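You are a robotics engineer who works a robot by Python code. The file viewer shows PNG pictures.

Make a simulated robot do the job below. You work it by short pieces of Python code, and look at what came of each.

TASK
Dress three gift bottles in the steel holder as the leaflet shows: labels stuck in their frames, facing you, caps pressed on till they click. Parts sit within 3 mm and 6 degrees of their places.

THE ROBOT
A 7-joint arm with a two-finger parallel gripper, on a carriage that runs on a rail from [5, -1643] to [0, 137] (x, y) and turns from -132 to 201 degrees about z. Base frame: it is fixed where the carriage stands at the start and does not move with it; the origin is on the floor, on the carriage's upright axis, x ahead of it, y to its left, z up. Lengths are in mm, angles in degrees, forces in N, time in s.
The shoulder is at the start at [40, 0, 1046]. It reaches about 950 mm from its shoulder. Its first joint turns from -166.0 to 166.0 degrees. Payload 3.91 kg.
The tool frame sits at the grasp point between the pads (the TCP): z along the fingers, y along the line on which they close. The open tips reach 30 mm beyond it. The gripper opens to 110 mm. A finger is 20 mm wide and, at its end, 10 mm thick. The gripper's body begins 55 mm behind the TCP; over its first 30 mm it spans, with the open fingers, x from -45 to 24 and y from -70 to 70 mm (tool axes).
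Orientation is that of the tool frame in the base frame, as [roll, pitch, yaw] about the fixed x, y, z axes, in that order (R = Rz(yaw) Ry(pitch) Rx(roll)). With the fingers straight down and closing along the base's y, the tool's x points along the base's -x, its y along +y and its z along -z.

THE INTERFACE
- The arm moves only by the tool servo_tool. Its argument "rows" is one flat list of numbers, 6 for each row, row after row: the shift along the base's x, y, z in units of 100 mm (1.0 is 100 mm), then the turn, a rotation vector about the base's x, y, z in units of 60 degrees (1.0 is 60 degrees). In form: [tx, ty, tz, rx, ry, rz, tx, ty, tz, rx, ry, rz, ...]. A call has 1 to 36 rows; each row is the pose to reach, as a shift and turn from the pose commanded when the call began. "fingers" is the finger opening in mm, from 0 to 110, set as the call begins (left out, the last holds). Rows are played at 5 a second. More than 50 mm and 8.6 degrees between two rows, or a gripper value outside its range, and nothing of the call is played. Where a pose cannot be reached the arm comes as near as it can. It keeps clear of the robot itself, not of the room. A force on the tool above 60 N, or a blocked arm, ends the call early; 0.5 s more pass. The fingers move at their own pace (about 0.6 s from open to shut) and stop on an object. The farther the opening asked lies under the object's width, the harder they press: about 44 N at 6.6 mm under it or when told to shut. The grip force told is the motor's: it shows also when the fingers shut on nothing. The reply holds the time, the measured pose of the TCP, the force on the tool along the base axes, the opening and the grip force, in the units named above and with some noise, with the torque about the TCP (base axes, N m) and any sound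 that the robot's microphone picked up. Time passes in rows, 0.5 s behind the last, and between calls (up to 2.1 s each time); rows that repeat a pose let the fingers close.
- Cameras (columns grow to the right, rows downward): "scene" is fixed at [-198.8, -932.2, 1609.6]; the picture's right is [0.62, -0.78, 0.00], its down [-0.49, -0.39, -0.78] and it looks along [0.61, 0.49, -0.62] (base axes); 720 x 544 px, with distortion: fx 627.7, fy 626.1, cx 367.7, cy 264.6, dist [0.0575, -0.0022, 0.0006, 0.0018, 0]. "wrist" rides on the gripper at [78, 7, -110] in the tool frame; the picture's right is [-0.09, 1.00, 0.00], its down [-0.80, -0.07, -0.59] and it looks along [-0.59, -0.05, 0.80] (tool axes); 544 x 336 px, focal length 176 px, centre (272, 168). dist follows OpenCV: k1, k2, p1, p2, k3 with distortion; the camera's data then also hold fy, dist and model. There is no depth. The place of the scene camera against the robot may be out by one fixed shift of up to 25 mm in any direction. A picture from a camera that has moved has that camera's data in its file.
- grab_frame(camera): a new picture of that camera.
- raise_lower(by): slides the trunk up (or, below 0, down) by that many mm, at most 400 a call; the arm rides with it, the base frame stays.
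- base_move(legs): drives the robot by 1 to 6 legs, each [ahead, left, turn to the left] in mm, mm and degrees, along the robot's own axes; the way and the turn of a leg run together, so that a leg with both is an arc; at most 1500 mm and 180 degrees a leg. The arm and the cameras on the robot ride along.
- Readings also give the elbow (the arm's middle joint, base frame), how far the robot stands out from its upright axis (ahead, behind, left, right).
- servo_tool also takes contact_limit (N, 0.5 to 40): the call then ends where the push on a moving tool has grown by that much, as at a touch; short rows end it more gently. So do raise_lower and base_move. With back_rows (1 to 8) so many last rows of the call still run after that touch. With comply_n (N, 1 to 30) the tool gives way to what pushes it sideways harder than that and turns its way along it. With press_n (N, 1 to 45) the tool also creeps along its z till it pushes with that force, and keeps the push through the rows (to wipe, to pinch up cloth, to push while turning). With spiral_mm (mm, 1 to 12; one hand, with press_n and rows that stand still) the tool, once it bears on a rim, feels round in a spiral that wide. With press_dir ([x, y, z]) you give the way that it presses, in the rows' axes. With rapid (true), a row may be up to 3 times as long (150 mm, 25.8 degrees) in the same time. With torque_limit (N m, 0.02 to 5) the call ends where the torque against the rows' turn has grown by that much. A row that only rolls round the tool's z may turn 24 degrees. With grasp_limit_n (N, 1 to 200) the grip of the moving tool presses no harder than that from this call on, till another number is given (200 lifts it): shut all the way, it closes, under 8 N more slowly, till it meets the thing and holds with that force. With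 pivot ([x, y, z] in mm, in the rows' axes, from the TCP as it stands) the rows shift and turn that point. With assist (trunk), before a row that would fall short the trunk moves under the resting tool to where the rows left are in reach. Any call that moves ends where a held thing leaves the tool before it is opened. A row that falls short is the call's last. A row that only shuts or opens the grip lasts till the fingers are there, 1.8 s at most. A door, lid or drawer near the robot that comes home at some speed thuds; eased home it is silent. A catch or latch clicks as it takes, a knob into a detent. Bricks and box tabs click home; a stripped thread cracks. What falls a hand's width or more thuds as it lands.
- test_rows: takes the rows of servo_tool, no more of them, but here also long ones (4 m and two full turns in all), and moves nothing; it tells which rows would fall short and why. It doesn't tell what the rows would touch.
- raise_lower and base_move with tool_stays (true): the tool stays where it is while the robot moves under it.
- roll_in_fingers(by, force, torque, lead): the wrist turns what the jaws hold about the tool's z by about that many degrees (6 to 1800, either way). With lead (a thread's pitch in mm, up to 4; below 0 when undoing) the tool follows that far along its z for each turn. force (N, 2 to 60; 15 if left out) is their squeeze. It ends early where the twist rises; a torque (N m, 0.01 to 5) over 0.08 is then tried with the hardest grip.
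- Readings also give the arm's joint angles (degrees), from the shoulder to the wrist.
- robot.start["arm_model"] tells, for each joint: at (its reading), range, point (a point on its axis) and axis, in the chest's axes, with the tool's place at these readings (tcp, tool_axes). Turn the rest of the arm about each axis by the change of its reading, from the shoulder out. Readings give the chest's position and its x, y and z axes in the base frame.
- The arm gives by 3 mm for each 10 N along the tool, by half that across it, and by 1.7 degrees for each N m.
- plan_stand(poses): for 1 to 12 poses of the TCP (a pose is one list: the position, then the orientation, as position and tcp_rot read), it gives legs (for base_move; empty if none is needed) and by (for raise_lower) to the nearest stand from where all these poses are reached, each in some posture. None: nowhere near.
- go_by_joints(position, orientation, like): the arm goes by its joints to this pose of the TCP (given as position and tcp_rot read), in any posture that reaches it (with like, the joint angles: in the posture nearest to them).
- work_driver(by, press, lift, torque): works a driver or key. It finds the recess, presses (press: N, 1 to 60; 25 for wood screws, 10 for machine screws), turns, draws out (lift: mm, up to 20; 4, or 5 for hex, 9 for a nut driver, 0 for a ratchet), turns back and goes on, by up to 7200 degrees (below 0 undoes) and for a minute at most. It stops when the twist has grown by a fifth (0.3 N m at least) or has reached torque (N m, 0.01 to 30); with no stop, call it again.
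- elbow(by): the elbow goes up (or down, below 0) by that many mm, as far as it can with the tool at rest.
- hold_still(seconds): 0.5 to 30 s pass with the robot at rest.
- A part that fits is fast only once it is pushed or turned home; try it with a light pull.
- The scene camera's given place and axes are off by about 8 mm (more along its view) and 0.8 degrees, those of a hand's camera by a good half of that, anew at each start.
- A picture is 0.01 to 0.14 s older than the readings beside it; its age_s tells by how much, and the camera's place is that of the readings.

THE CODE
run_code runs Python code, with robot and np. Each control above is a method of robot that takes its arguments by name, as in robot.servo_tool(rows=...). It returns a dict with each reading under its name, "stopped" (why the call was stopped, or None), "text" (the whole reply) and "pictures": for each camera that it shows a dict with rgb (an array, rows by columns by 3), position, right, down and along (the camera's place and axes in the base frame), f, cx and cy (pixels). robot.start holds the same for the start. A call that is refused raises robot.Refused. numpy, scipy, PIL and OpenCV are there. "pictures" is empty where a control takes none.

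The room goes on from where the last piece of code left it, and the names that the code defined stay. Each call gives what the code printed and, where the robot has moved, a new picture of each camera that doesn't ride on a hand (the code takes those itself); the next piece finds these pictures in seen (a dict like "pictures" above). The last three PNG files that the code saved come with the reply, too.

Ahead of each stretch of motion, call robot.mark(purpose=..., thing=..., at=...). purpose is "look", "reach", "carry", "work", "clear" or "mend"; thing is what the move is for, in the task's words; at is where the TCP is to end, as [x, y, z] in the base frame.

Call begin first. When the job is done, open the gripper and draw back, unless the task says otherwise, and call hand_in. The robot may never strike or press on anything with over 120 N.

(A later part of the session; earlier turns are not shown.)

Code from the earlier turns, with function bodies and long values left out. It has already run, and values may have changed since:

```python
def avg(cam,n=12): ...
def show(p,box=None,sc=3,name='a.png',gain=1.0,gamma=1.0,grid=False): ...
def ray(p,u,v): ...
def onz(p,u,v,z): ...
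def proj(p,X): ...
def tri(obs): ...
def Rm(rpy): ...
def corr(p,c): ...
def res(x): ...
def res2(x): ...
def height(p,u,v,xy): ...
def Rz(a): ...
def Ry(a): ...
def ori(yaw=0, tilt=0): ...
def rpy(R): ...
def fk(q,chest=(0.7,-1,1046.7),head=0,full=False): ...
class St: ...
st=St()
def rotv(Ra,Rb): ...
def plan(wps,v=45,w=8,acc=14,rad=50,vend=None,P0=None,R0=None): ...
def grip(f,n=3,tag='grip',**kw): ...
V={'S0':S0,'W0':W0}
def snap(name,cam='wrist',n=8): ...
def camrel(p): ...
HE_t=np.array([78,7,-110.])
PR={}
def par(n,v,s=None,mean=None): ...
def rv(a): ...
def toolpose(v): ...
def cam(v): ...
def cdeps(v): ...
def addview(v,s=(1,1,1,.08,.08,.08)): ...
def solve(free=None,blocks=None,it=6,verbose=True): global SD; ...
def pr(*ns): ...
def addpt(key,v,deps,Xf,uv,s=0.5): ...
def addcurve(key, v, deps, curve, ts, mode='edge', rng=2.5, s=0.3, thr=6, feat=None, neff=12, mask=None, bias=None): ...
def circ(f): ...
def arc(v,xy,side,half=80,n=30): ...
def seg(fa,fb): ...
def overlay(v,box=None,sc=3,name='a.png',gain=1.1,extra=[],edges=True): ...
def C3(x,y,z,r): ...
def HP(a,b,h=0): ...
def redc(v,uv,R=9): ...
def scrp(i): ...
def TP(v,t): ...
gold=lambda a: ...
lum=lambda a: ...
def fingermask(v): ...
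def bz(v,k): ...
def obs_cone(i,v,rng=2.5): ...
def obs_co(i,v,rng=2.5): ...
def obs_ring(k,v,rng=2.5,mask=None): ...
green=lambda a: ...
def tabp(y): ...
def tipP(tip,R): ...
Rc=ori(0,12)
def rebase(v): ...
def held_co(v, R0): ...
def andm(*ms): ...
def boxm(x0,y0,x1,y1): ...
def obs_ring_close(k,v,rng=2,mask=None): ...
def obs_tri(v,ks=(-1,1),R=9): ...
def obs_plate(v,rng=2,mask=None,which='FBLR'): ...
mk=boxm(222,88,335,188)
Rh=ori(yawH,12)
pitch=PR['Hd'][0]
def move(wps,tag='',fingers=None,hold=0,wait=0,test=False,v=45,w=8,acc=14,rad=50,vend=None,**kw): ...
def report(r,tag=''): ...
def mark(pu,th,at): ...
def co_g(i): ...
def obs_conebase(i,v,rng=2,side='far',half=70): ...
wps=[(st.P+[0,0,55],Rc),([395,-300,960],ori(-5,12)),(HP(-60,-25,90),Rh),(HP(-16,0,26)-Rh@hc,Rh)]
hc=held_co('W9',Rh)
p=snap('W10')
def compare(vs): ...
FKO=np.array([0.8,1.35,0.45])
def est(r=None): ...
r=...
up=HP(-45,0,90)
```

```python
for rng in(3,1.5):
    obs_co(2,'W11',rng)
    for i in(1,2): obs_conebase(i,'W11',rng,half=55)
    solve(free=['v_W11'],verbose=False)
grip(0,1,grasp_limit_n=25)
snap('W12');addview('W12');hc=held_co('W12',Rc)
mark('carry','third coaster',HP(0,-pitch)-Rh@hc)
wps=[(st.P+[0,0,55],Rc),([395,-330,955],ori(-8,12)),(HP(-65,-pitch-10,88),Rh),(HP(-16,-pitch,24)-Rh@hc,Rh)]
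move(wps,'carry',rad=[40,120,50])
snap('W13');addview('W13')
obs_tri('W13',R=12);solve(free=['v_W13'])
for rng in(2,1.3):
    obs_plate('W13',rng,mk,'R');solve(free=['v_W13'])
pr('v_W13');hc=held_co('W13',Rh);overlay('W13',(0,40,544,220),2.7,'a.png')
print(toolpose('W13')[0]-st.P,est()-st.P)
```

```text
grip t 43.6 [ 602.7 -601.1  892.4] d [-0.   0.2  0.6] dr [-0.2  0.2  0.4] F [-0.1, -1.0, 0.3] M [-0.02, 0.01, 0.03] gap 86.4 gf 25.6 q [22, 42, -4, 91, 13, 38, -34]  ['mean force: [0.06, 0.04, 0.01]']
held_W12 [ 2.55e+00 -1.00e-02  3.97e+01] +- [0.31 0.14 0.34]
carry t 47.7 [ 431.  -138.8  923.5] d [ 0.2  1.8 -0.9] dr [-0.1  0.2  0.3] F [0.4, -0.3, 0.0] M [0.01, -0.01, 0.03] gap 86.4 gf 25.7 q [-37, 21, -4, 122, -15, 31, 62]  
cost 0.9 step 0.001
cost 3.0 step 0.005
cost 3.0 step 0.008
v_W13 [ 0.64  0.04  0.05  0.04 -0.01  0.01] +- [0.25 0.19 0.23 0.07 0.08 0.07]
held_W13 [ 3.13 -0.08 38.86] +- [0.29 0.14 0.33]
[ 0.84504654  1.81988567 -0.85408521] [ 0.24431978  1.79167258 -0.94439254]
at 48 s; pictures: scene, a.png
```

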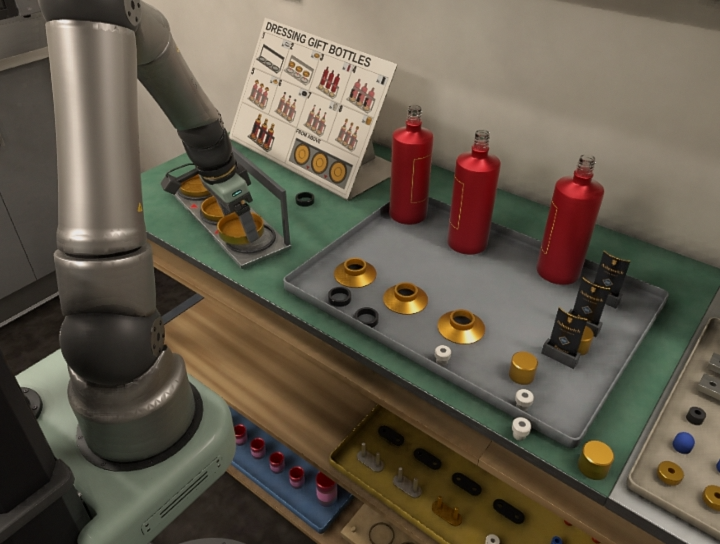

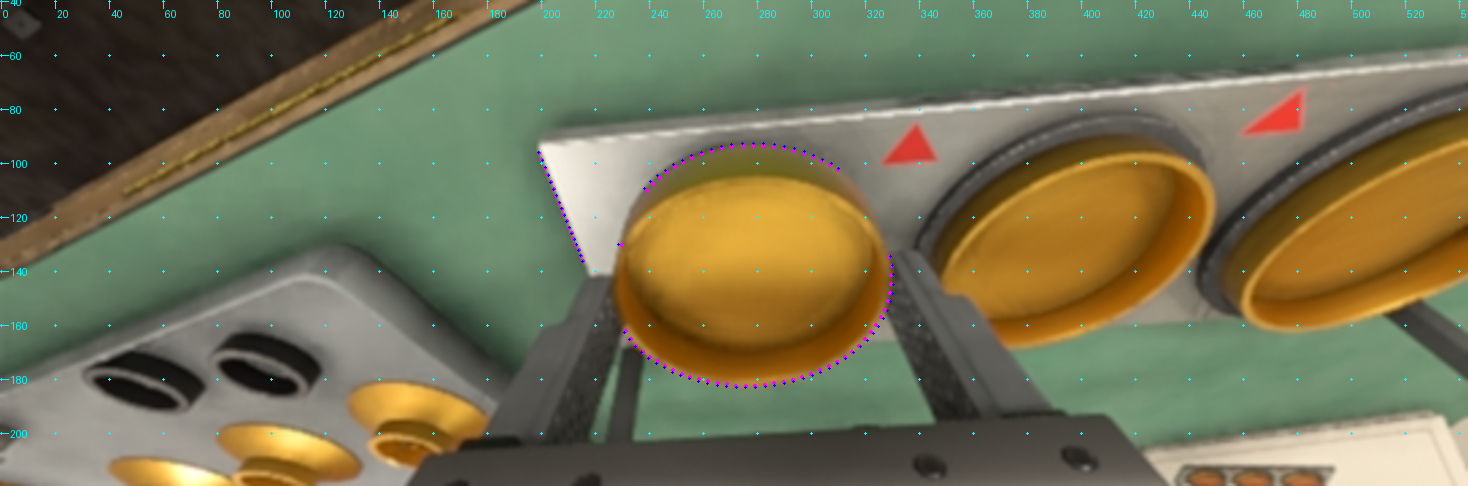

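```python
hc=np.array([2.75,0,39.4])
st.P=st.P+0.8*(toolpose('W13')[0]-st.P)
move([(HP(0,-pitch,16)-Rh@hc,Rh),(HP(0,-pitch,-1.5)-Rh@hc,Rh)],'set',v=12,rad=10,contact_limit=4)
p=snap('W14');addview('W14');show(p,(130,50,430,230),4,'a.png',1.1,0.9,grid=20)
obs_tri('W14',R=14);obs_plate('W14',2,mk,'R');solve(free=['v_W14']);print(TP('W14',hc)-HP(0,-pitch),est()+Rh@hc-HP(0,-pitch))
```

```text
set t 49.6 [ 446.9 -147.1  906.2] d [0. 0. 0.] dr [0. 0. 0.] F [-0.4, 0.3, -0.1] M [0.01, 0.01, 0.05] gap 86.4 gf 26.1 q [-35, 24, -4, 120, -15, 28, 60] STOP:stopped in row 4: the force on the tool changed by as much as was asked; the commanded pose now lies on the ro 
cost 3.3 step 0.003
[-0.33974596 -1.47898673  5.72725754] [-0.07419924 -1.99249878  6.17419702]
at 50 s; pictures: scene, a.png
```

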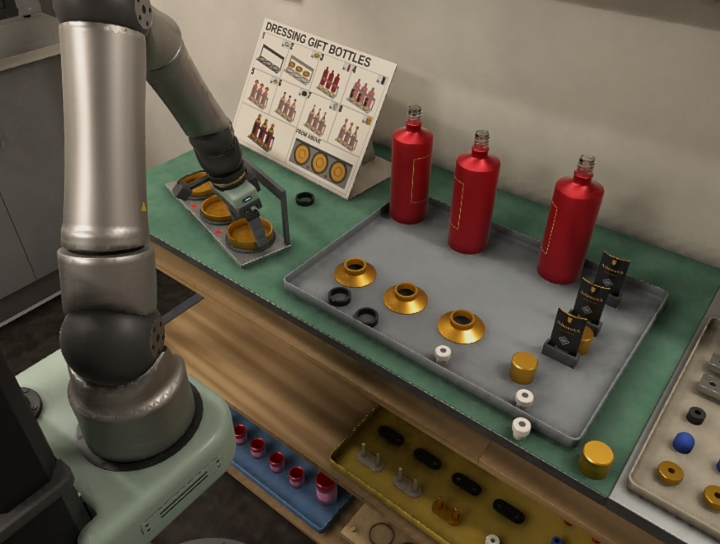

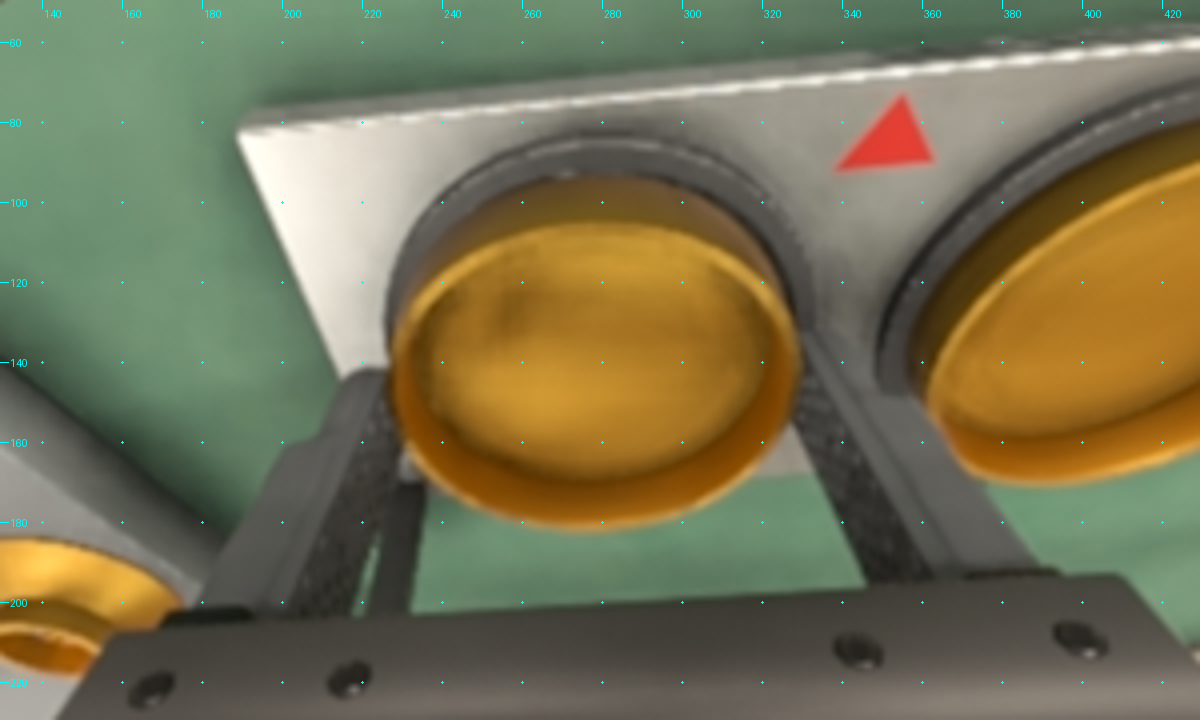

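```python
st.P=toolpose('W14')[0].copy();st.R=Rh
move([(HP(0,-pitch,6)-Rh@hc,Rh),(HP(0,-pitch,-1.5)-Rh@hc,Rh)],'set',v=4,rad=1,contact_limit=4)
p=snap('W15');addview('W15');show(p,(130,50,430,230),4,'a.png',1.1,0.9,grid=20)
obs_tri('W15',R=14);obs_plate('W15',2,mk,'R');solve(free=['v_W15']);print(TP('W15',hc)-HP(0,-pitch),est()+Rh@hc-HP(0,-pitch))
```

```text
set t 51.0 [ 446.8 -145.9  899.6] d [0. 0. 0.] dr [0. 0. 0.] F [-1.2, -0.8, 0.9] M [-0.01, 0.03, 0.02] gap 86.4 gf 25.7 q [-36, 25, -4, 120, -15, 28, 60] STOP:stopped in row 3: the force on the tool changed by as much as was asked; the commanded pose now lies on the ro 
cost 3.5 step 0.002
[ 0.28602682  0.17296305 -0.31881975] [ 0.083554   -0.01594009 -0.52349994]
at 51 s; pictures: scene, a.png
```

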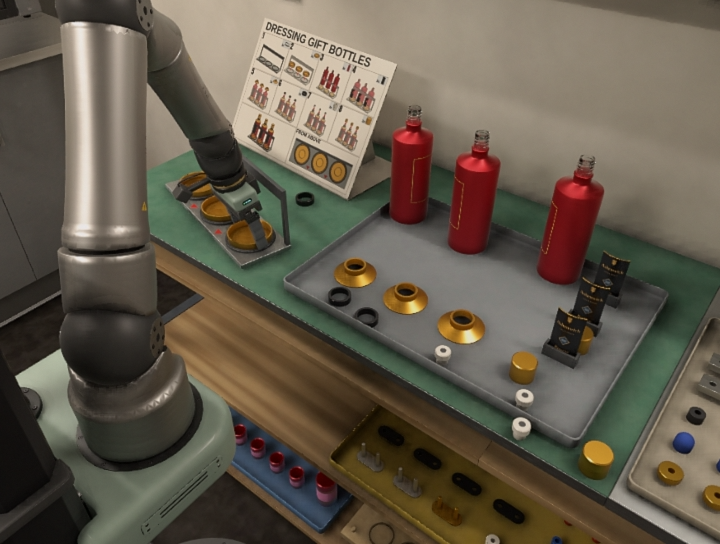

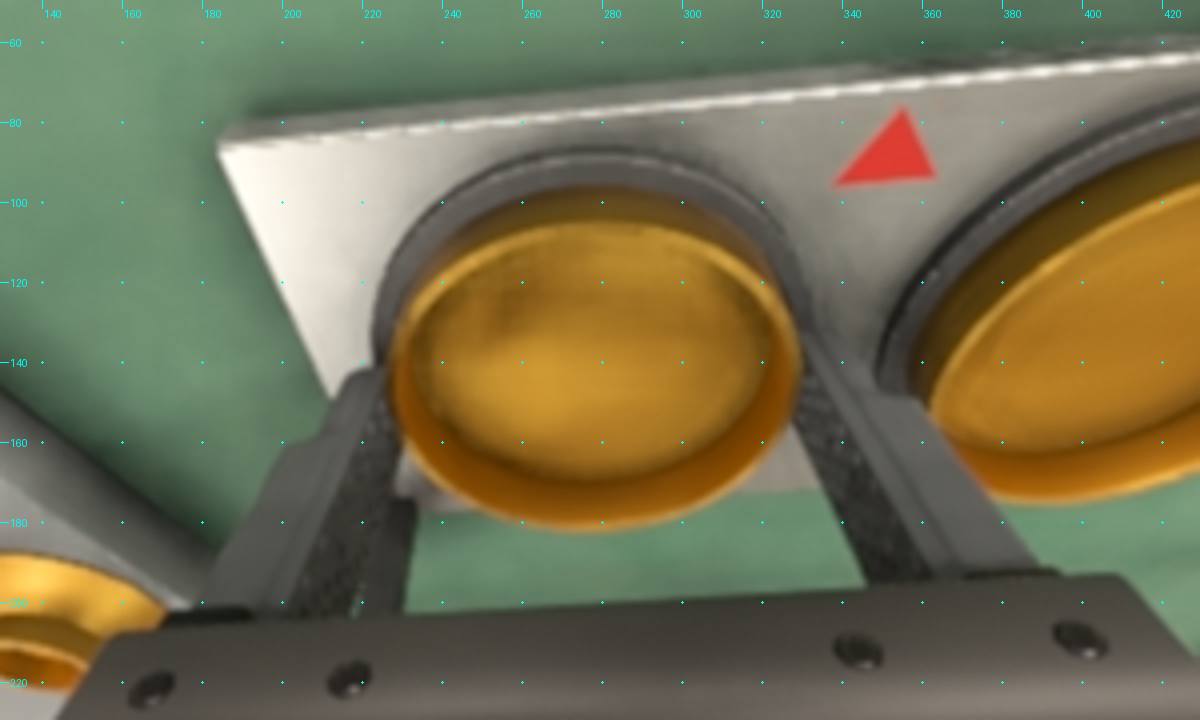

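```python
red=lambda a:a[...,0]-a[...,1]
for i,xy in enumerate([(735,-329),(728,-480),(754,-662)]): par('bo%d'%i,xy)
par('bod',[39,186],[5,10])   # radius, shoulder edge height
par('frd',[38,42,140],[8,15,15]) # frame half angle, low, high
for i,a in enumerate([258,130,106]): par('fr%d'%i,a)
def sil(v,cf,rf,side,z0,z1):
    def c(t):
        xy=np.array(cf()[:2]);d=cam(v)['position'][:2]-xy;r=rf();a=np.arctan2(d[1],d[0])+side*np.arccos(r/np.linalg.norm(d))
        return np.c_[np.full(len(t),xy[0]+r*np.cos(a)),np.full(len(t),xy[1]+r*np.sin(a)),z0+(z1-z0)*t]
    return c
def obs_bottle(i,v,rng=3,mask=None,sides=(-1,1),base=True,zr=(8,175)):
    n='bo%d'%i;m=andm(fingermask(v),mask,lambda U:U[:,0]>-1);zt=PR['ztray'][0]
    if base: addcurve(n+'base',v,[n,'ztray','bod'],circ(lambda:(*PR[n],PR['ztray'][0]+1,PR['bod'][0]-.5)),arc(v,PR[n],'near',65),'edge',rng,feat=red,mask=m,bias=bz(v,'red'),neff=6)
    for s in sides: addcurve(n+'sil%d'%s,v,[n,'bod'],sil(v,lambda:PR[n],lambda:PR['bod'][0],s,zt+zr[0],zt+zr[1]),np.linspace(0,1,40),'edge',rng,feat=red,mask=m,bias=bz(v,'red'),neff=6)
def framecurves(cf,phi,z0):
    R=lambda:PR['bod'][0]
    def vert(s): return lambda t:np.c_[np.full(len(t),cf()[0]+R()*np.cos(np.radians(phi()+s*PR['frd'][0]))),np.full(len(t),cf()[1]+R()*np.sin(np.radians(phi()+s*PR['frd'][0]))),z0()+PR['frd'][1]+(PR['frd'][2]-PR['frd'][1])*t]
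    def hor(j): return lambda t:np.c_[cf()[0]+R()*np.cos(np.radians(phi()+(2*t-1)*PR['frd'][0])),cf()[1]+R()*np.sin(np.radians(phi()+(2*t-1)*PR['frd'][0])),np.full(len(t),z0()+PR['frd'][j])]
    return {'vm':vert(-1),'vp':vert(1),'lo':hor(1),'hi':hor(2)}
def obs_frame(key,v,deps,cf,phi,z0,rng=3,mask=None):
    m=andm(fingermask(v),mask,lambda U:U[:,0]>-1);c=cam(v)['position']
    for k,cv in framecurves(cf,phi,z0).items():
        ts=np.linspace(.06,.94,24);X=cv(ts);nn=X[:,:2]-np.array(cf()[:2]);dd=c[:2]-X[:,:2]
        vis=(nn*dd).sum(1)/np.linalg.norm(nn,axis=1)/np.linalg.norm(dd,axis=1)>0.35
        if vis.sum()>=3: addcurve(key+k,v,deps+['bod','frd'],cv,ts[vis],'bright',rng,feat=lambda a:a[...,1],mask=m,thr=5,neff=6)
def tf(i): return (['bo%d'%i,'fr%d'%i,'ztray'],lambda:PR['bo%d'%i],lambda:PR['fr%d'%i][0],lambda:PR['ztray'][0])
for rng in(4,2):
    for i in range(3): obs_bottle(i,'S2',rng)
    solve(free=['bo0','bo1','bo2','bod'])
pr('bo0','bo1','bo2','bod')
def oncyl(v,uv,xy,r):
    o,d=ray(cam(v),*uv);f=o[:2]-xy;a=d[:2]@d[:2];b=f@d[:2];t=(-b-np.sqrt(b*b-a*(f@f-r*r)))/a;X=o+t*d
    return round(np.degrees(np.arctan2(X[1]-xy[1],X[0]-xy[0]))%360,1),round(X[2]-PR['ztray'][0],1)
for i,v,uv in[(0,'S2',(413.8,158.8)),(0,'S2',(410.3,202)),(1,'S2',(463,183.5)),(1,'S2',(457.3,228.5)),(2,'S2',(556.8,207.5)),(2,'S2',(545.3,253.3)),(2,'W3',(88,218)),(2,'W3',(123,228.5)),(2,'W3',(78,311)),(2,'W3',(22.5,309))]:
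    try: print(i,v,oncyl(v,uv,PR['bo%d'%i],PR['bod'][0]))
    except Exception as e: print(e)
for uv in[(587,159),(583.5,173),(583,178.5),(578,198.5)]: print(height(cam('S2'),*uv,PR['bo2']).round(1))
show(V['S2'],(545,140,615,210),16,'a.png',1.2,0.9,grid=10)
```

```text
cost 16.2 step 0.003
cost 13.6 step 0.001
bo0 [ 728.31 -334.77] +- [0.45 0.32]
bo1 [ 717.82 -485.75] +- [0.43 0.25]
bo2 [ 745.07 -665.81] +- [0.42 0.19]
bod [ 39.09 186.  ] +- [ 0.1 10. ]
0 S2 (np.float64(220.8), np.float64(153.2))
0 S2 (np.float64(218.9), np.float64(54.6))
1 S2 (np.float64(173.8), np.float64(153.4))
1 S2 (np.float64(173.7), np.float64(53.5))
2 S2 (np.float64(152.4), np.float64(153.5))
2 S2 (np.float64(150.9), np.float64(53.7))
2 W3 (np.float64(154.8), np.float64(52.5))
2 W3 (np.float64(82.7), np.float64(52.6))
2 W3 (np.float64(80.9), np.float64(154.3))
2 W3 (np.float64(155.0), np.float64(153.7))
[ 745.1 -665.9 1091.7]
[ 745.2 -666.3 1065.4]
[ 745.6 -667.7 1055.2]
[ 745.8 -668.3 1015.6]
at 51 s; pictures: a.png
```

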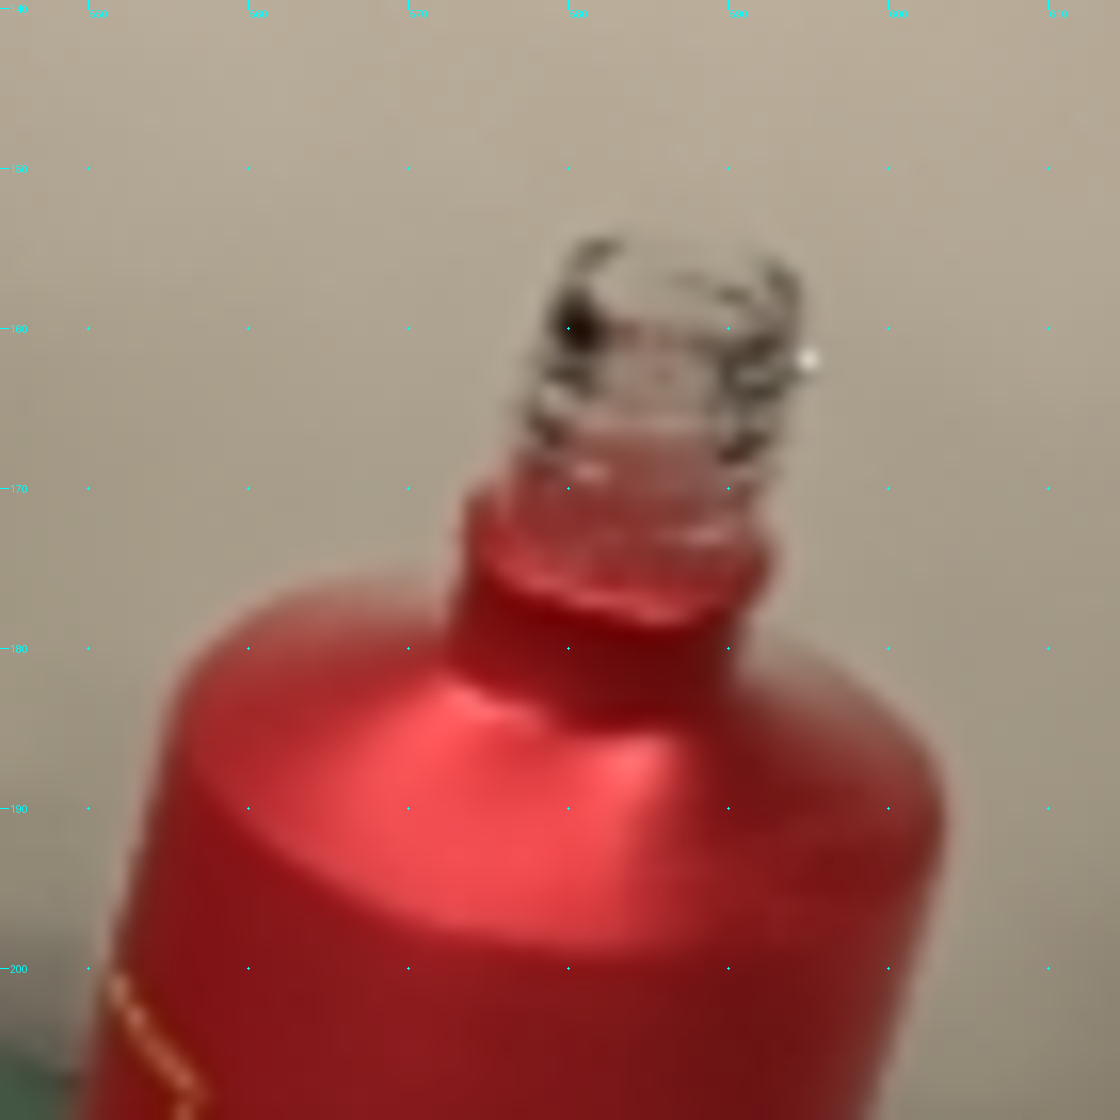

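```python
par('frd',[36.3,53.3,153.7],[3,3,3]);par('fr0',256);par('fr1',137.5);par('fr2',118)
for rng in(3,1.5):
    for i in range(3): obs_frame('frame%d'%i,'S2',*tf(i),rng)
    obs_frame('frame2','W3',*tf(2),rng);obs_bottle(2,'W3',rng,zr=(8,110))
    obs_bottle(0,'W3',rng,sides=());obs_bottle(1,'W7',rng,sides=());obs_bottle(1,'W11',rng,zr=(8,45))
    obs_frame('frame1','W11',*tf(1),rng)
    for i in(0,1): obs_bottle(i,'W2',rng,zr=(8,50))
    solve(it=3)
pr('cs','cw','pp','H','Hd','ztray','bo0','bo1','bo2','bod','frd','fr0','fr1','fr2','b_red_wrist','b_red_scene')
zt=PR['ztray'][0]
prof=[(39.1,186),(14.5,200),(15,212),(12.5,238)]
overlay('S2',(545,140,615,210),12,'a.png',extra=[C3(*PR['bo2'],zt+h,r) for r,h in prof],edges=False)
overlay('S2',(375,95,510,265),6,'b.png',extra=[C3(*PR['bo%d'%i],zt+h,r)[::2] for r,h in prof for i in(0,1)])
overlay('W3',(0,150,340,336),3.5,'c.png')
```

```text
cost 465.4 step 0.055
cost 456.6 step 0.005
cs [ 1.08 13.19 -3.24 -0.09  1.05  0.04] +- [1.47 1.13 1.77 0.06 0.07 0.05]
cw [ 1.64 -4.86  3.09 -0.38 -0.19 -0.08] +- [0.45 0.13 0.51 0.07 0.06 0.05]
pp [-0.76 -0.65 -0.34 -0.29] +- [0.18 0.22 0.3  0.3 ]
H [482.38 -36.03 -15.74 861.43] +- [0.62 0.43 0.08 0.58]
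Hd [114.8  179.08  54.81  54.54] +- [0.19 0.37 0.61 0.23]
ztray [853.87] +- [0.58]
bo0 [ 727.33 -334.88] +- [0.77 0.51]
bo1 [ 716.64 -485.81] +- [0.77 0.55]
bo2 [ 743.9  -665.36] +- [0.85 0.73]
bod [ 38.9 186. ] +- [ 0.09 10.  ]
frd [ 36.38  53.01 153.51] +- [0.24 0.21 0.29]
fr0 [256.37] +- [0.52]
fr1 [138.1] +- [0.56]
fr2 [117.36] +- [0.37]
b_red_wrist [-0.15] +- [0.08]
b_red_scene [0.01] +- [0.07]
at 51 s; pictures: a.png, b.png, c.png
```

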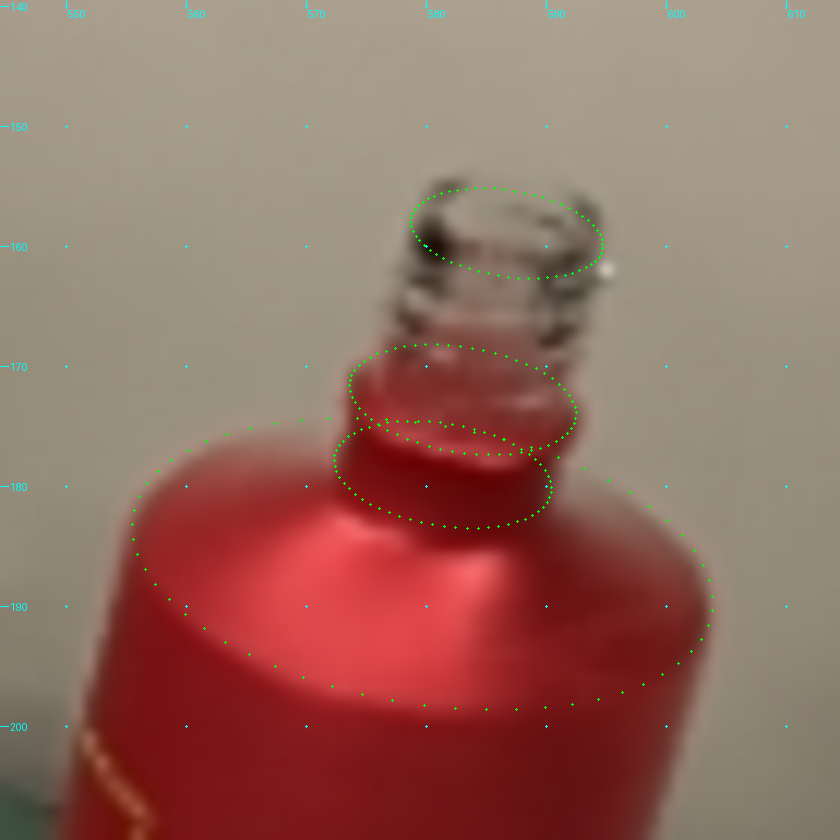

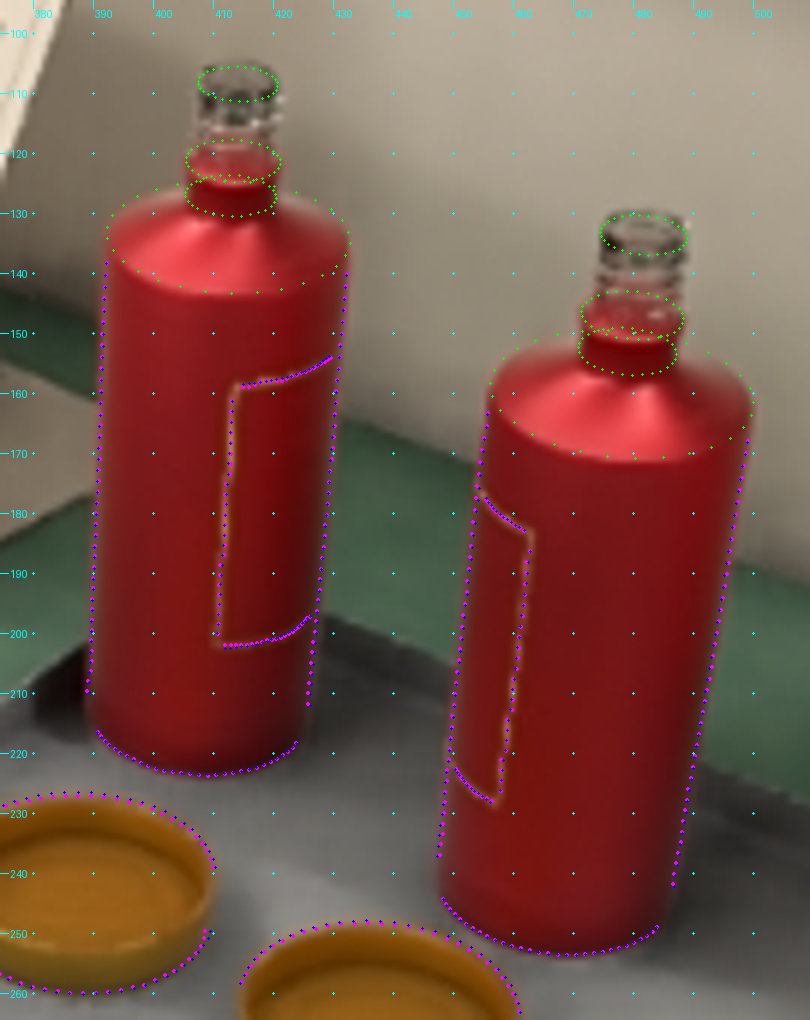

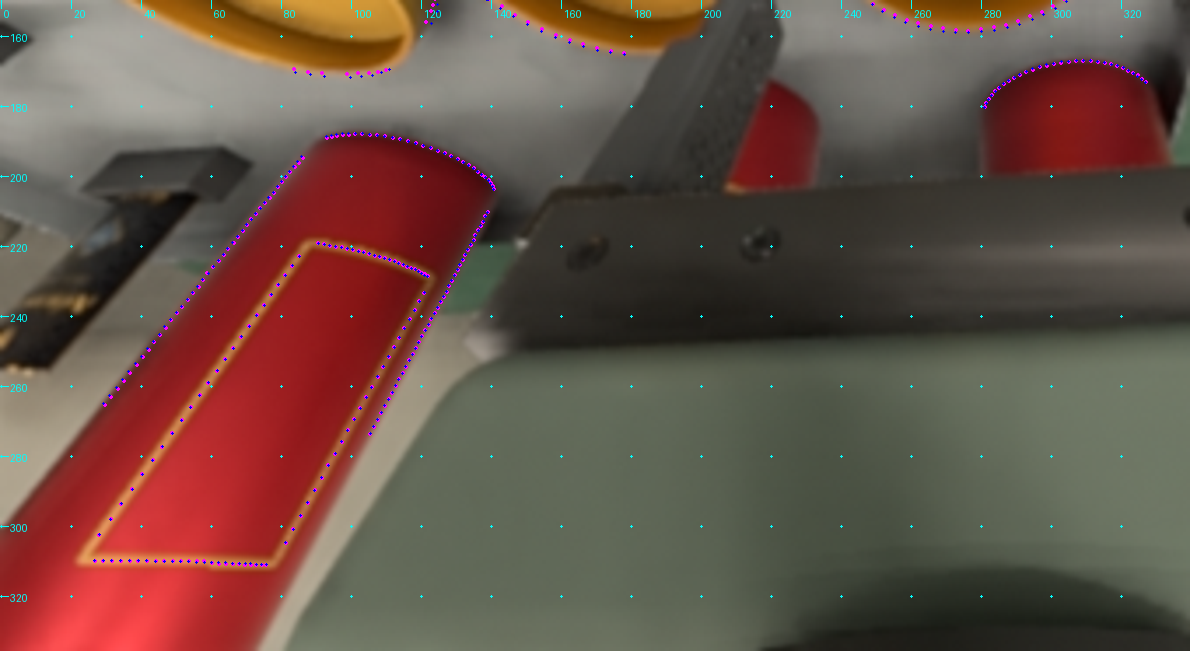

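```python
st.P=toolpose('W15')[0].copy();st.R=Rh
yawH=PR['H'][2];pitch=PR['Hd'][0];front=180+yawH
Rb=ori(46,20);gb=tipP([*PR['bo0'],PR['ztray'][0]+217],Rb)
up=HP(-45,-pitch,95)
mark('clear','third coaster',up)
move([(st.P+[0,0,25],Rh),(up,Rh)],'clear',fingers=102,wait=2,rad=20)
snap('W16');addview('W16')
wps=[([420,-240,1110],ori(10,15)),(gb-60*Rb[:,2]+[-10,0,5],Rb),(gb,Rb)]
move(wps,test=True,rad=[120,40],vend=(20,14))
mark('reach','first bottle',gb)
move(wps,'b0',fingers=48,rad=[120,40],vend=(20,14))
print(est()-st.P)
snap('W17');addview('W17');snap('S17','scene',10)
overlay('W17',(170,0,390,220),5,'a.png',extra=[C3(*PR['bo0'],zt+h,r) for r,h in prof])
show(V['W16'],None,2.4,'b.png')
```

```text
clear t 53.0 [ 407.4 -134.6  955.5] d [-0.5 -0.3 -0.9] dr [-0.1  0.2  0.3] F [-0.2, -0.2, 0.9] M [0.0, -0.02, 0.02] gap 101.6 gf 0.2 q [-39, 16, -3, 123, -15, 35, 64]  
 16 rows every row is in reach
b0 t 56.7 [ 719.1 -343.4 1100.3] d [-1.1 -1.1  1.2] dr [-0.5  0.   0.1] F [0.0, 0.4, 0.7] M [0.0, -0.01, -0.02] gap 47.4 gf 0.0 q [-1, 39, -7, 60, 21, 68, -56]  
[-0.44547562 -0.47595249  1.6107017 ]
at 57 s; pictures: scene, a.png, b.png
```

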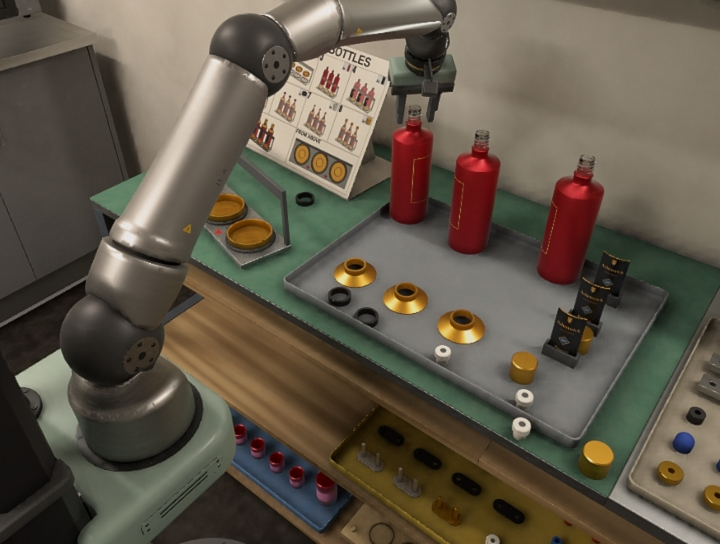

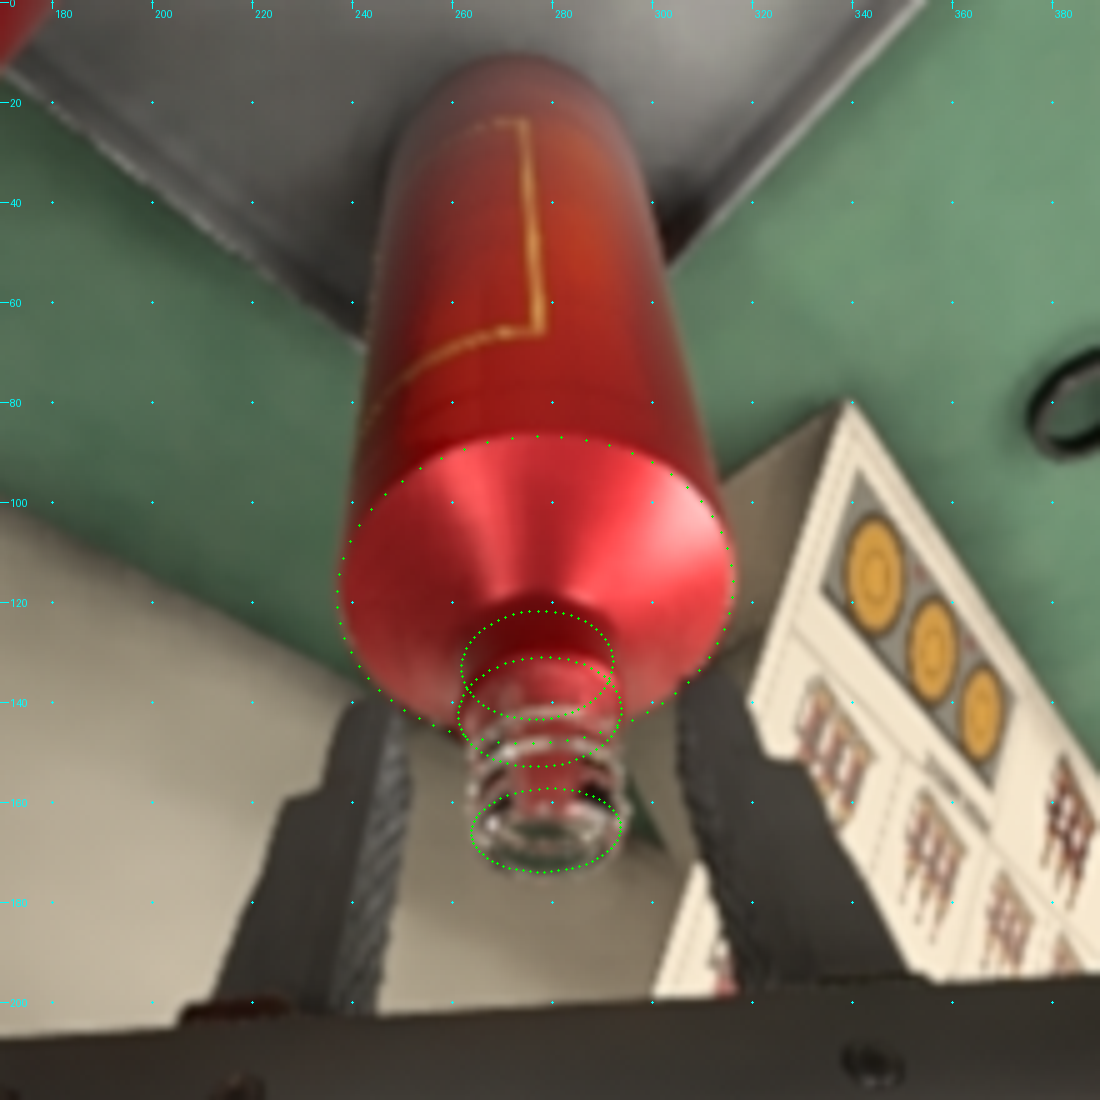

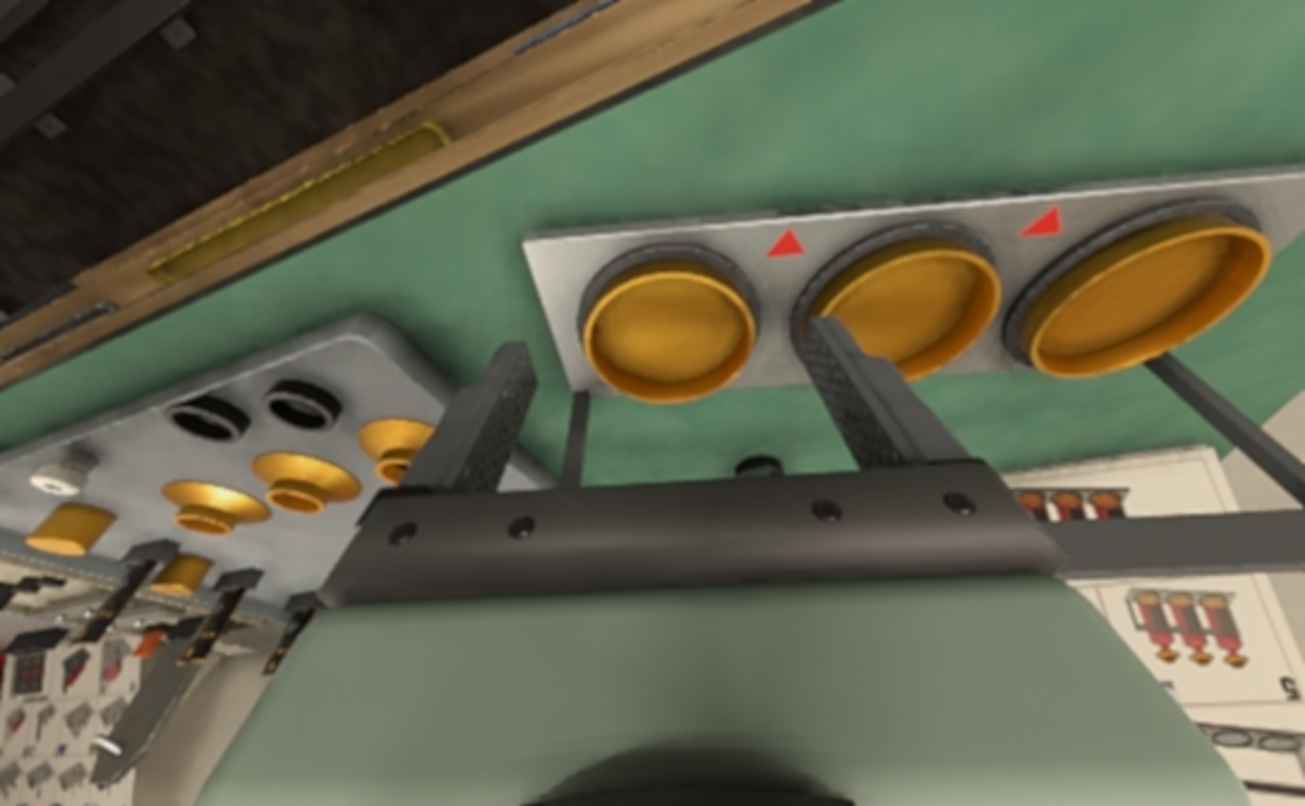

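```python
def bcurves(v,pose):
    # pose()->(c,R): base centre and axes, R[:,0] = frame's normal
    r=lambda:PR['bod'][0]
    def L(a,h,rr=None):
        c,R=pose();rr=r() if rr is None else rr;a,h=np.broadcast_arrays(a,h);return c+np.c_[rr*np.cos(a),rr*np.sin(a),h]@R.T
    def camaz():
        c,R=pose();d=R.T@(cam(v)['position']-c);return np.arctan2(d[1],d[0]),np.hypot(d[0],d[1])
    return L,camaz
def obs_b(key,v,deps,pose,rng=3,mask=None,base=True,zr=(25,178),shoulder=True,frame=True,sides=(-1,1),far=False):
    L,camaz=bcurves(v,pose);m=andm(fingermask(v),mask,lambda U:U[:,0]>-1);a0,D=camaz();deps=deps+['bod','frd']
    half=np.degrees(np.arccos(min(1,39/D)))
    if base: addcurve(key+'base',v,deps,lambda t:L(t,1.,PR['bod'][0]-.5),a0+np.radians(np.linspace(-half+8,half-8,30)),'edge',rng,feat=red,mask=m,bias=bz(v,'red'),neff=6,thr=3)
    for s in sides:
        def c(t,s=s):
            a,D=camaz();return L(a+s*np.arccos(PR['bod'][0]/D),zr[0]+(zr[1]-zr[0])*t)
        addcurve(key+'sil%d'%s,v,deps,c,np.linspace(0,1,40),'edge',rng,feat=red,mask=m,bias=bz(v,'red'),neff=6,thr=4)
    if shoulder: addcurve(key+'sh',v,deps,lambda t:L(t,PR['bod'][1]),a0+np.radians(np.linspace(-half+8,half-8,30)),'edge',rng,mask=m,neff=6,thr=4)
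    if frame:
        F=PR['frd']
        cs_={'vm':lambda t:L(-np.radians(F[0]),F[1]+(F[2]-F[1])*t),'vp':lambda t:L(np.radians(F[0]),F[1]+(F[2]-F[1])*t),'lo':lambda t:L(np.radians(F[0])*(2*t-1),F[1]),'hi':lambda t:L(np.radians(F[0])*(2*t-1),F[2])}
        for k,cv in cs_.items():
            ts=np.linspace(.06,.94,24);az={'vm':-F[0]+0*ts,'vp':F[0]+0*ts}.get(k,F[0]*(2*ts-1))
            vis=np.abs((az-np.degrees(a0)+180)%360-180)<half-18
            if vis.sum()>=3: addcurve(key+k,v,deps,cv,ts[vis],'bright',rng,feat=lambda a:a[...,1],mask=m,thr=4,neff=6)
def traypose(i): return lambda:(np.r_[PR['bo%d'%i],PR['ztray']],Rz(PR['fr%d'%i][0]))
for rng in(3,1.5):
    obs_b('b0','W17',['bo0','fr0','ztray'],traypose(0),rng);solve(free=['v_W17','fr0','bod'])
pr('v_W17','fr0','bod')
# coasters in the holder
for k,d in[(-1,(0,0)),(0,(0,1.3)),(1,(.5,-.3))]: par('hc%d'%k,d,1.0)
def HC(k): return HP(0,k*PR['Hd'][0])+np.r_[PR['hc%d'%k],0]
def obs_hco(k,v,rng=2,mask=None,side='far',half=90):
    addcurve('hco%d%s'%(k,side),v,['H','Hd','hc%d'%k,'cod'],circ(lambda:(*(HC(k)+[0,0,PR['cod'][1]]),PR['cod'][0])),arc(v,HC(k),side,half),'edge',rng,feat=gold,mask=andm(fingermask(v),mask,lambda U:U[:,0]>-1),bias=bz(v,'gold'),neff=8)
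obs_tri('W16');obs_plate('W16',2,boxm(236,0,544,336),'R');solve(free=['v_W16'])
for k in(-1,0,1): obs_hco(k,'W16')
obs_hco(1,'W9');obs_hco(0,'W13');obs_hco(1,'W13')
solve(it=3);pr('hc-1','hc0','hc1','H','bo0','bo1','bo2','fr0','fr1','fr2','bod','v_W17')
P,R=toolpose('W17');print('neck in tool',R.T@(np.r_[PR['bo0'],PR['ztray']+225]-P))
grip(15,3,grasp_limit_n=200)
snap('W18');addview('W18')
mark('carry','first bottle',HC(1)+[0,0,248])
move([st.P+[-12,0,45]],'lift',v=25,hold=0)
snap('W19');addview('W19');snap('S19','scene',10)
show(V['W19'],(170,0,390,220),4,'a.png')
```

```text
cost 97.8 step 0.005
cost 92.9 step 0.006
v_W17 [ 0.94  0.79 -0.43 -0.08 -0.02  0.  ] +- [0.24 0.24 0.58 0.06 0.06 0.08]
fr0 [256.33] +- [0.21]
bod [ 38.93 186.35] +- [0.05 0.38]
cost 0.9 step 0.003
cost 494.0 step 0.014
hc-1 [0.64 0.11] +- [0.46 0.33]
hc0 [0.17 1.35] +- [0.32 0.2 ]
hc1 [0.87 0.61] +- [0.34 0.29]
H [482.27 -36.2  -15.74 861.56] +- [0.56 0.4  0.07 0.55]
bo0 [ 727.22 -335.12] +- [0.67 0.46]
bo1 [ 716.56 -486.03] +- [0.69 0.51]
bo2 [ 743.86 -665.6 ] +- [0.78 0.67]
fr0 [256.27] +- [0.33]
fr1 [138.08] +- [0.55]
fr2 [117.24] +- [0.36]
bod [ 38.95 186.38] +- [0.09 0.46]
v_W17 [ 0.75  0.59 -0.42 -0.07 -0.02  0.  ] +- [0.54 0.55 0.66 0.06 0.06 0.08]
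neck in tool [-3.01920996  0.19312466 23.32737782]
grip t 57.6 [ 719.  -343.4 1100.2] d [-1.2 -1.1  1.1] dr [-0.5  0.1  0.1] F [-0.3, 1.6, 0.3] M [0.02, 0.01, 0.03] gap 26.2 gf 43.9 q [-1, 40, -7, 60, 21, 68, -56]  ['mean force: [-0.31, -0.06, -0.19]']
lift t 58.8 [ 708.4 -342.9 1145. ] d [ 0.2 -0.6  0.9] dr [-0.5  0.   0.1] F [0.0, -0.3, -5.5] M [-0.04, 0.07, 0.01] gap 26.2 gf 44.3 q [-1, 37, -7, 58, 20, 73, -54]
at 59 s; pictures: scene, a.png
```

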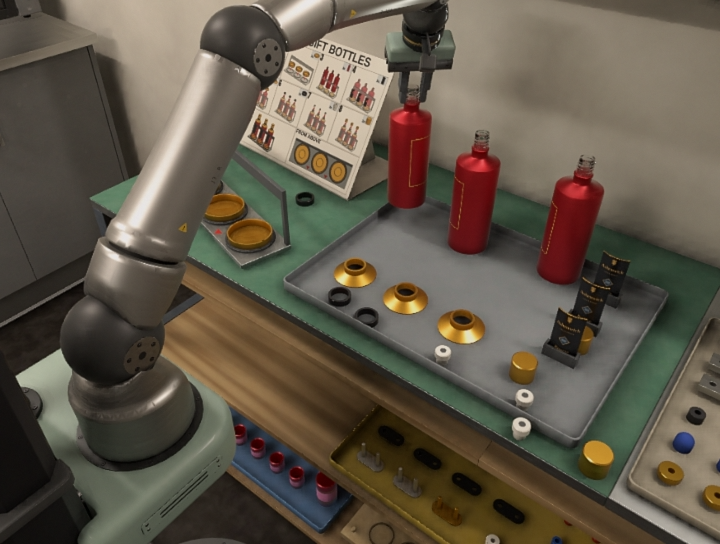

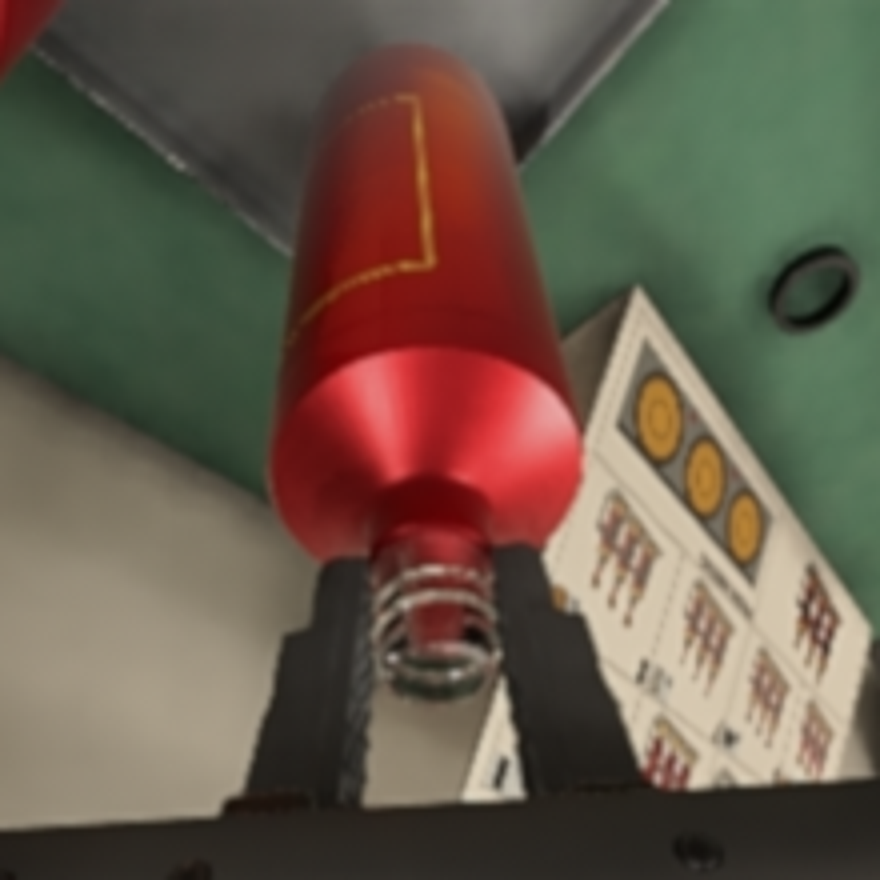

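```python
def inhand_init(i,v):
    P,R=toolpose(v);c,Rw=traypose(i)()
    return R.T@(c+[0,0,228]-P),R.T@Rw
def inhand(name,g0,R0,v):
    # grip point (228 mm above base) and axes in the tool frame, with small corrections
    def rel():
        d=PR[name];Rr=R0@rv(d[3:]);return g0+d[:3]-228*Rr[:,2],Rr
    def world():
        P,R=toolpose(v);c,Rr=rel();return P+R@c,R@Rr
    return rel,world
def fit_inhand(name,g0,R0,v,sv=None,mask=None,smask=None,base=True):
    par(name,np.zeros(6),[1,.4,1,1.5,1.5,3]);rel,world=inhand(name,g0,R0,v)
    for rng in(3,1.5):
        obs_b(name,v,[name],world,rng,mask=mask,base=base)
        if sv: obs_b(name,sv,[name,'v_'+v],world,rng,mask=smask,shoulder=False,base=base)
        solve(free=[name],verbose=False)
    c,R=world();print(name,PR[name].round(2),'+-',SD[name].round(2),'base',c.round(1),'axis tilt',np.degrees(R[:2,2]).round(2),'az',round(np.degrees(np.arctan2(R[1,0],R[0,0]))%360,1))
    return rel()
g0,RB0=inhand_init(0,'W17')
PR['v_W19'][:3]=est()-V['W19']['read'][0]
cb,Rr=fit_inhand('hb19',g0,RB0,'W19')
cb,Rr=fit_inhand('hb19',g0,RB0,'W19','S19')
print(rotv(st.R,toolpose('W19')[1]))
Rp=Rz(front)@Rr.T;print(rpy(Rp))
def bp(k,a=0,b=0,h=0): return HC(k)+Rz(yawH)@[a,b,h]-Rp@cb
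zc=st.P[2]+3
wps=[([470,-335,zc],Rz(50)@Rp),(np.r_[(HP(-60,-215)-Rp@cb)[:2],zc],Rz(25)@Rp),(bp(1,-45,-10,40),Rp),(bp(1,0,0,27),Rp)]
move(wps,test=True,rad=[60,60,40],v=38,acc=9)
```

```text
hb19 [-0.01 -0.43 -0.34  0.22 -0.14 -0.54] +- [0.16 0.15 0.64 0.08 0.07 0.24] base [ 716.6 -335.8  899.2] axis tilt [-0.16  0.12] az 255.7
hb19 [-0.16 -0.37  0.54  0.15 -0.19 -0.35] +- [0.12 0.15 0.28 0.07 0.06 0.21] base [ 716.6 -335.5  898.5] axis tilt [-0.09  0.14] az 255.9
[-0.54918308  0.00617798  0.06450303]
[-179.77, 19.64, 134.48]
 25 rows every row is in reach
at 59 s; pictures: scene
```

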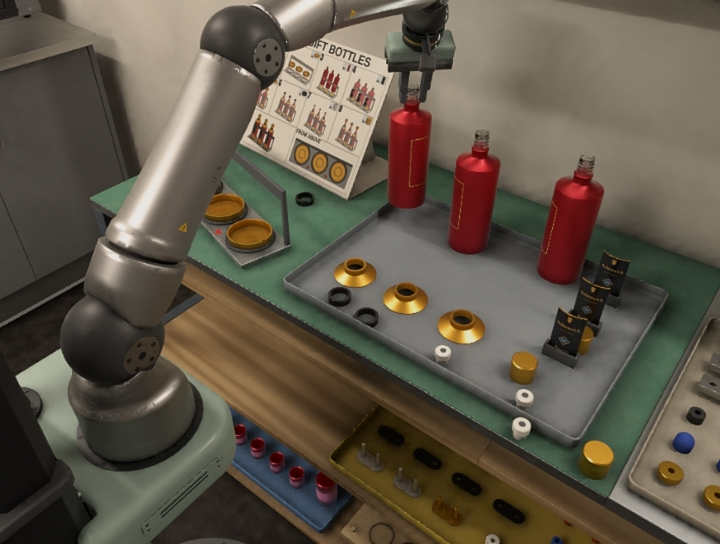

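```python
move(wps,'carry',rad=[60,60,40],v=38,acc=9)
snap('W20');addview('W20');snap('S20','scene',10)
PR['v_W20'][:3]=est()-V['W20']['read'][0]
show(V['W20'],(120,0,420,200),4.5,'a.png',grid=20);show(V['S20'],(120,40,320,280),5,'b.png',1.2,grid=20)
```

```text
carry t 64.3 [ 507.2   82.1 1135.5] d [ 0.4 -0.8  0.5] dr [0.1 0.6 0.3] F [0.6, -0.3, -6.2] M [0.03, 0.04, 0.0] gap 26.0 gf 43.9 q [-42, 44, 17, 48, -30, 93, 99]
at 64 s; pictures: scene, a.png, b.png
```

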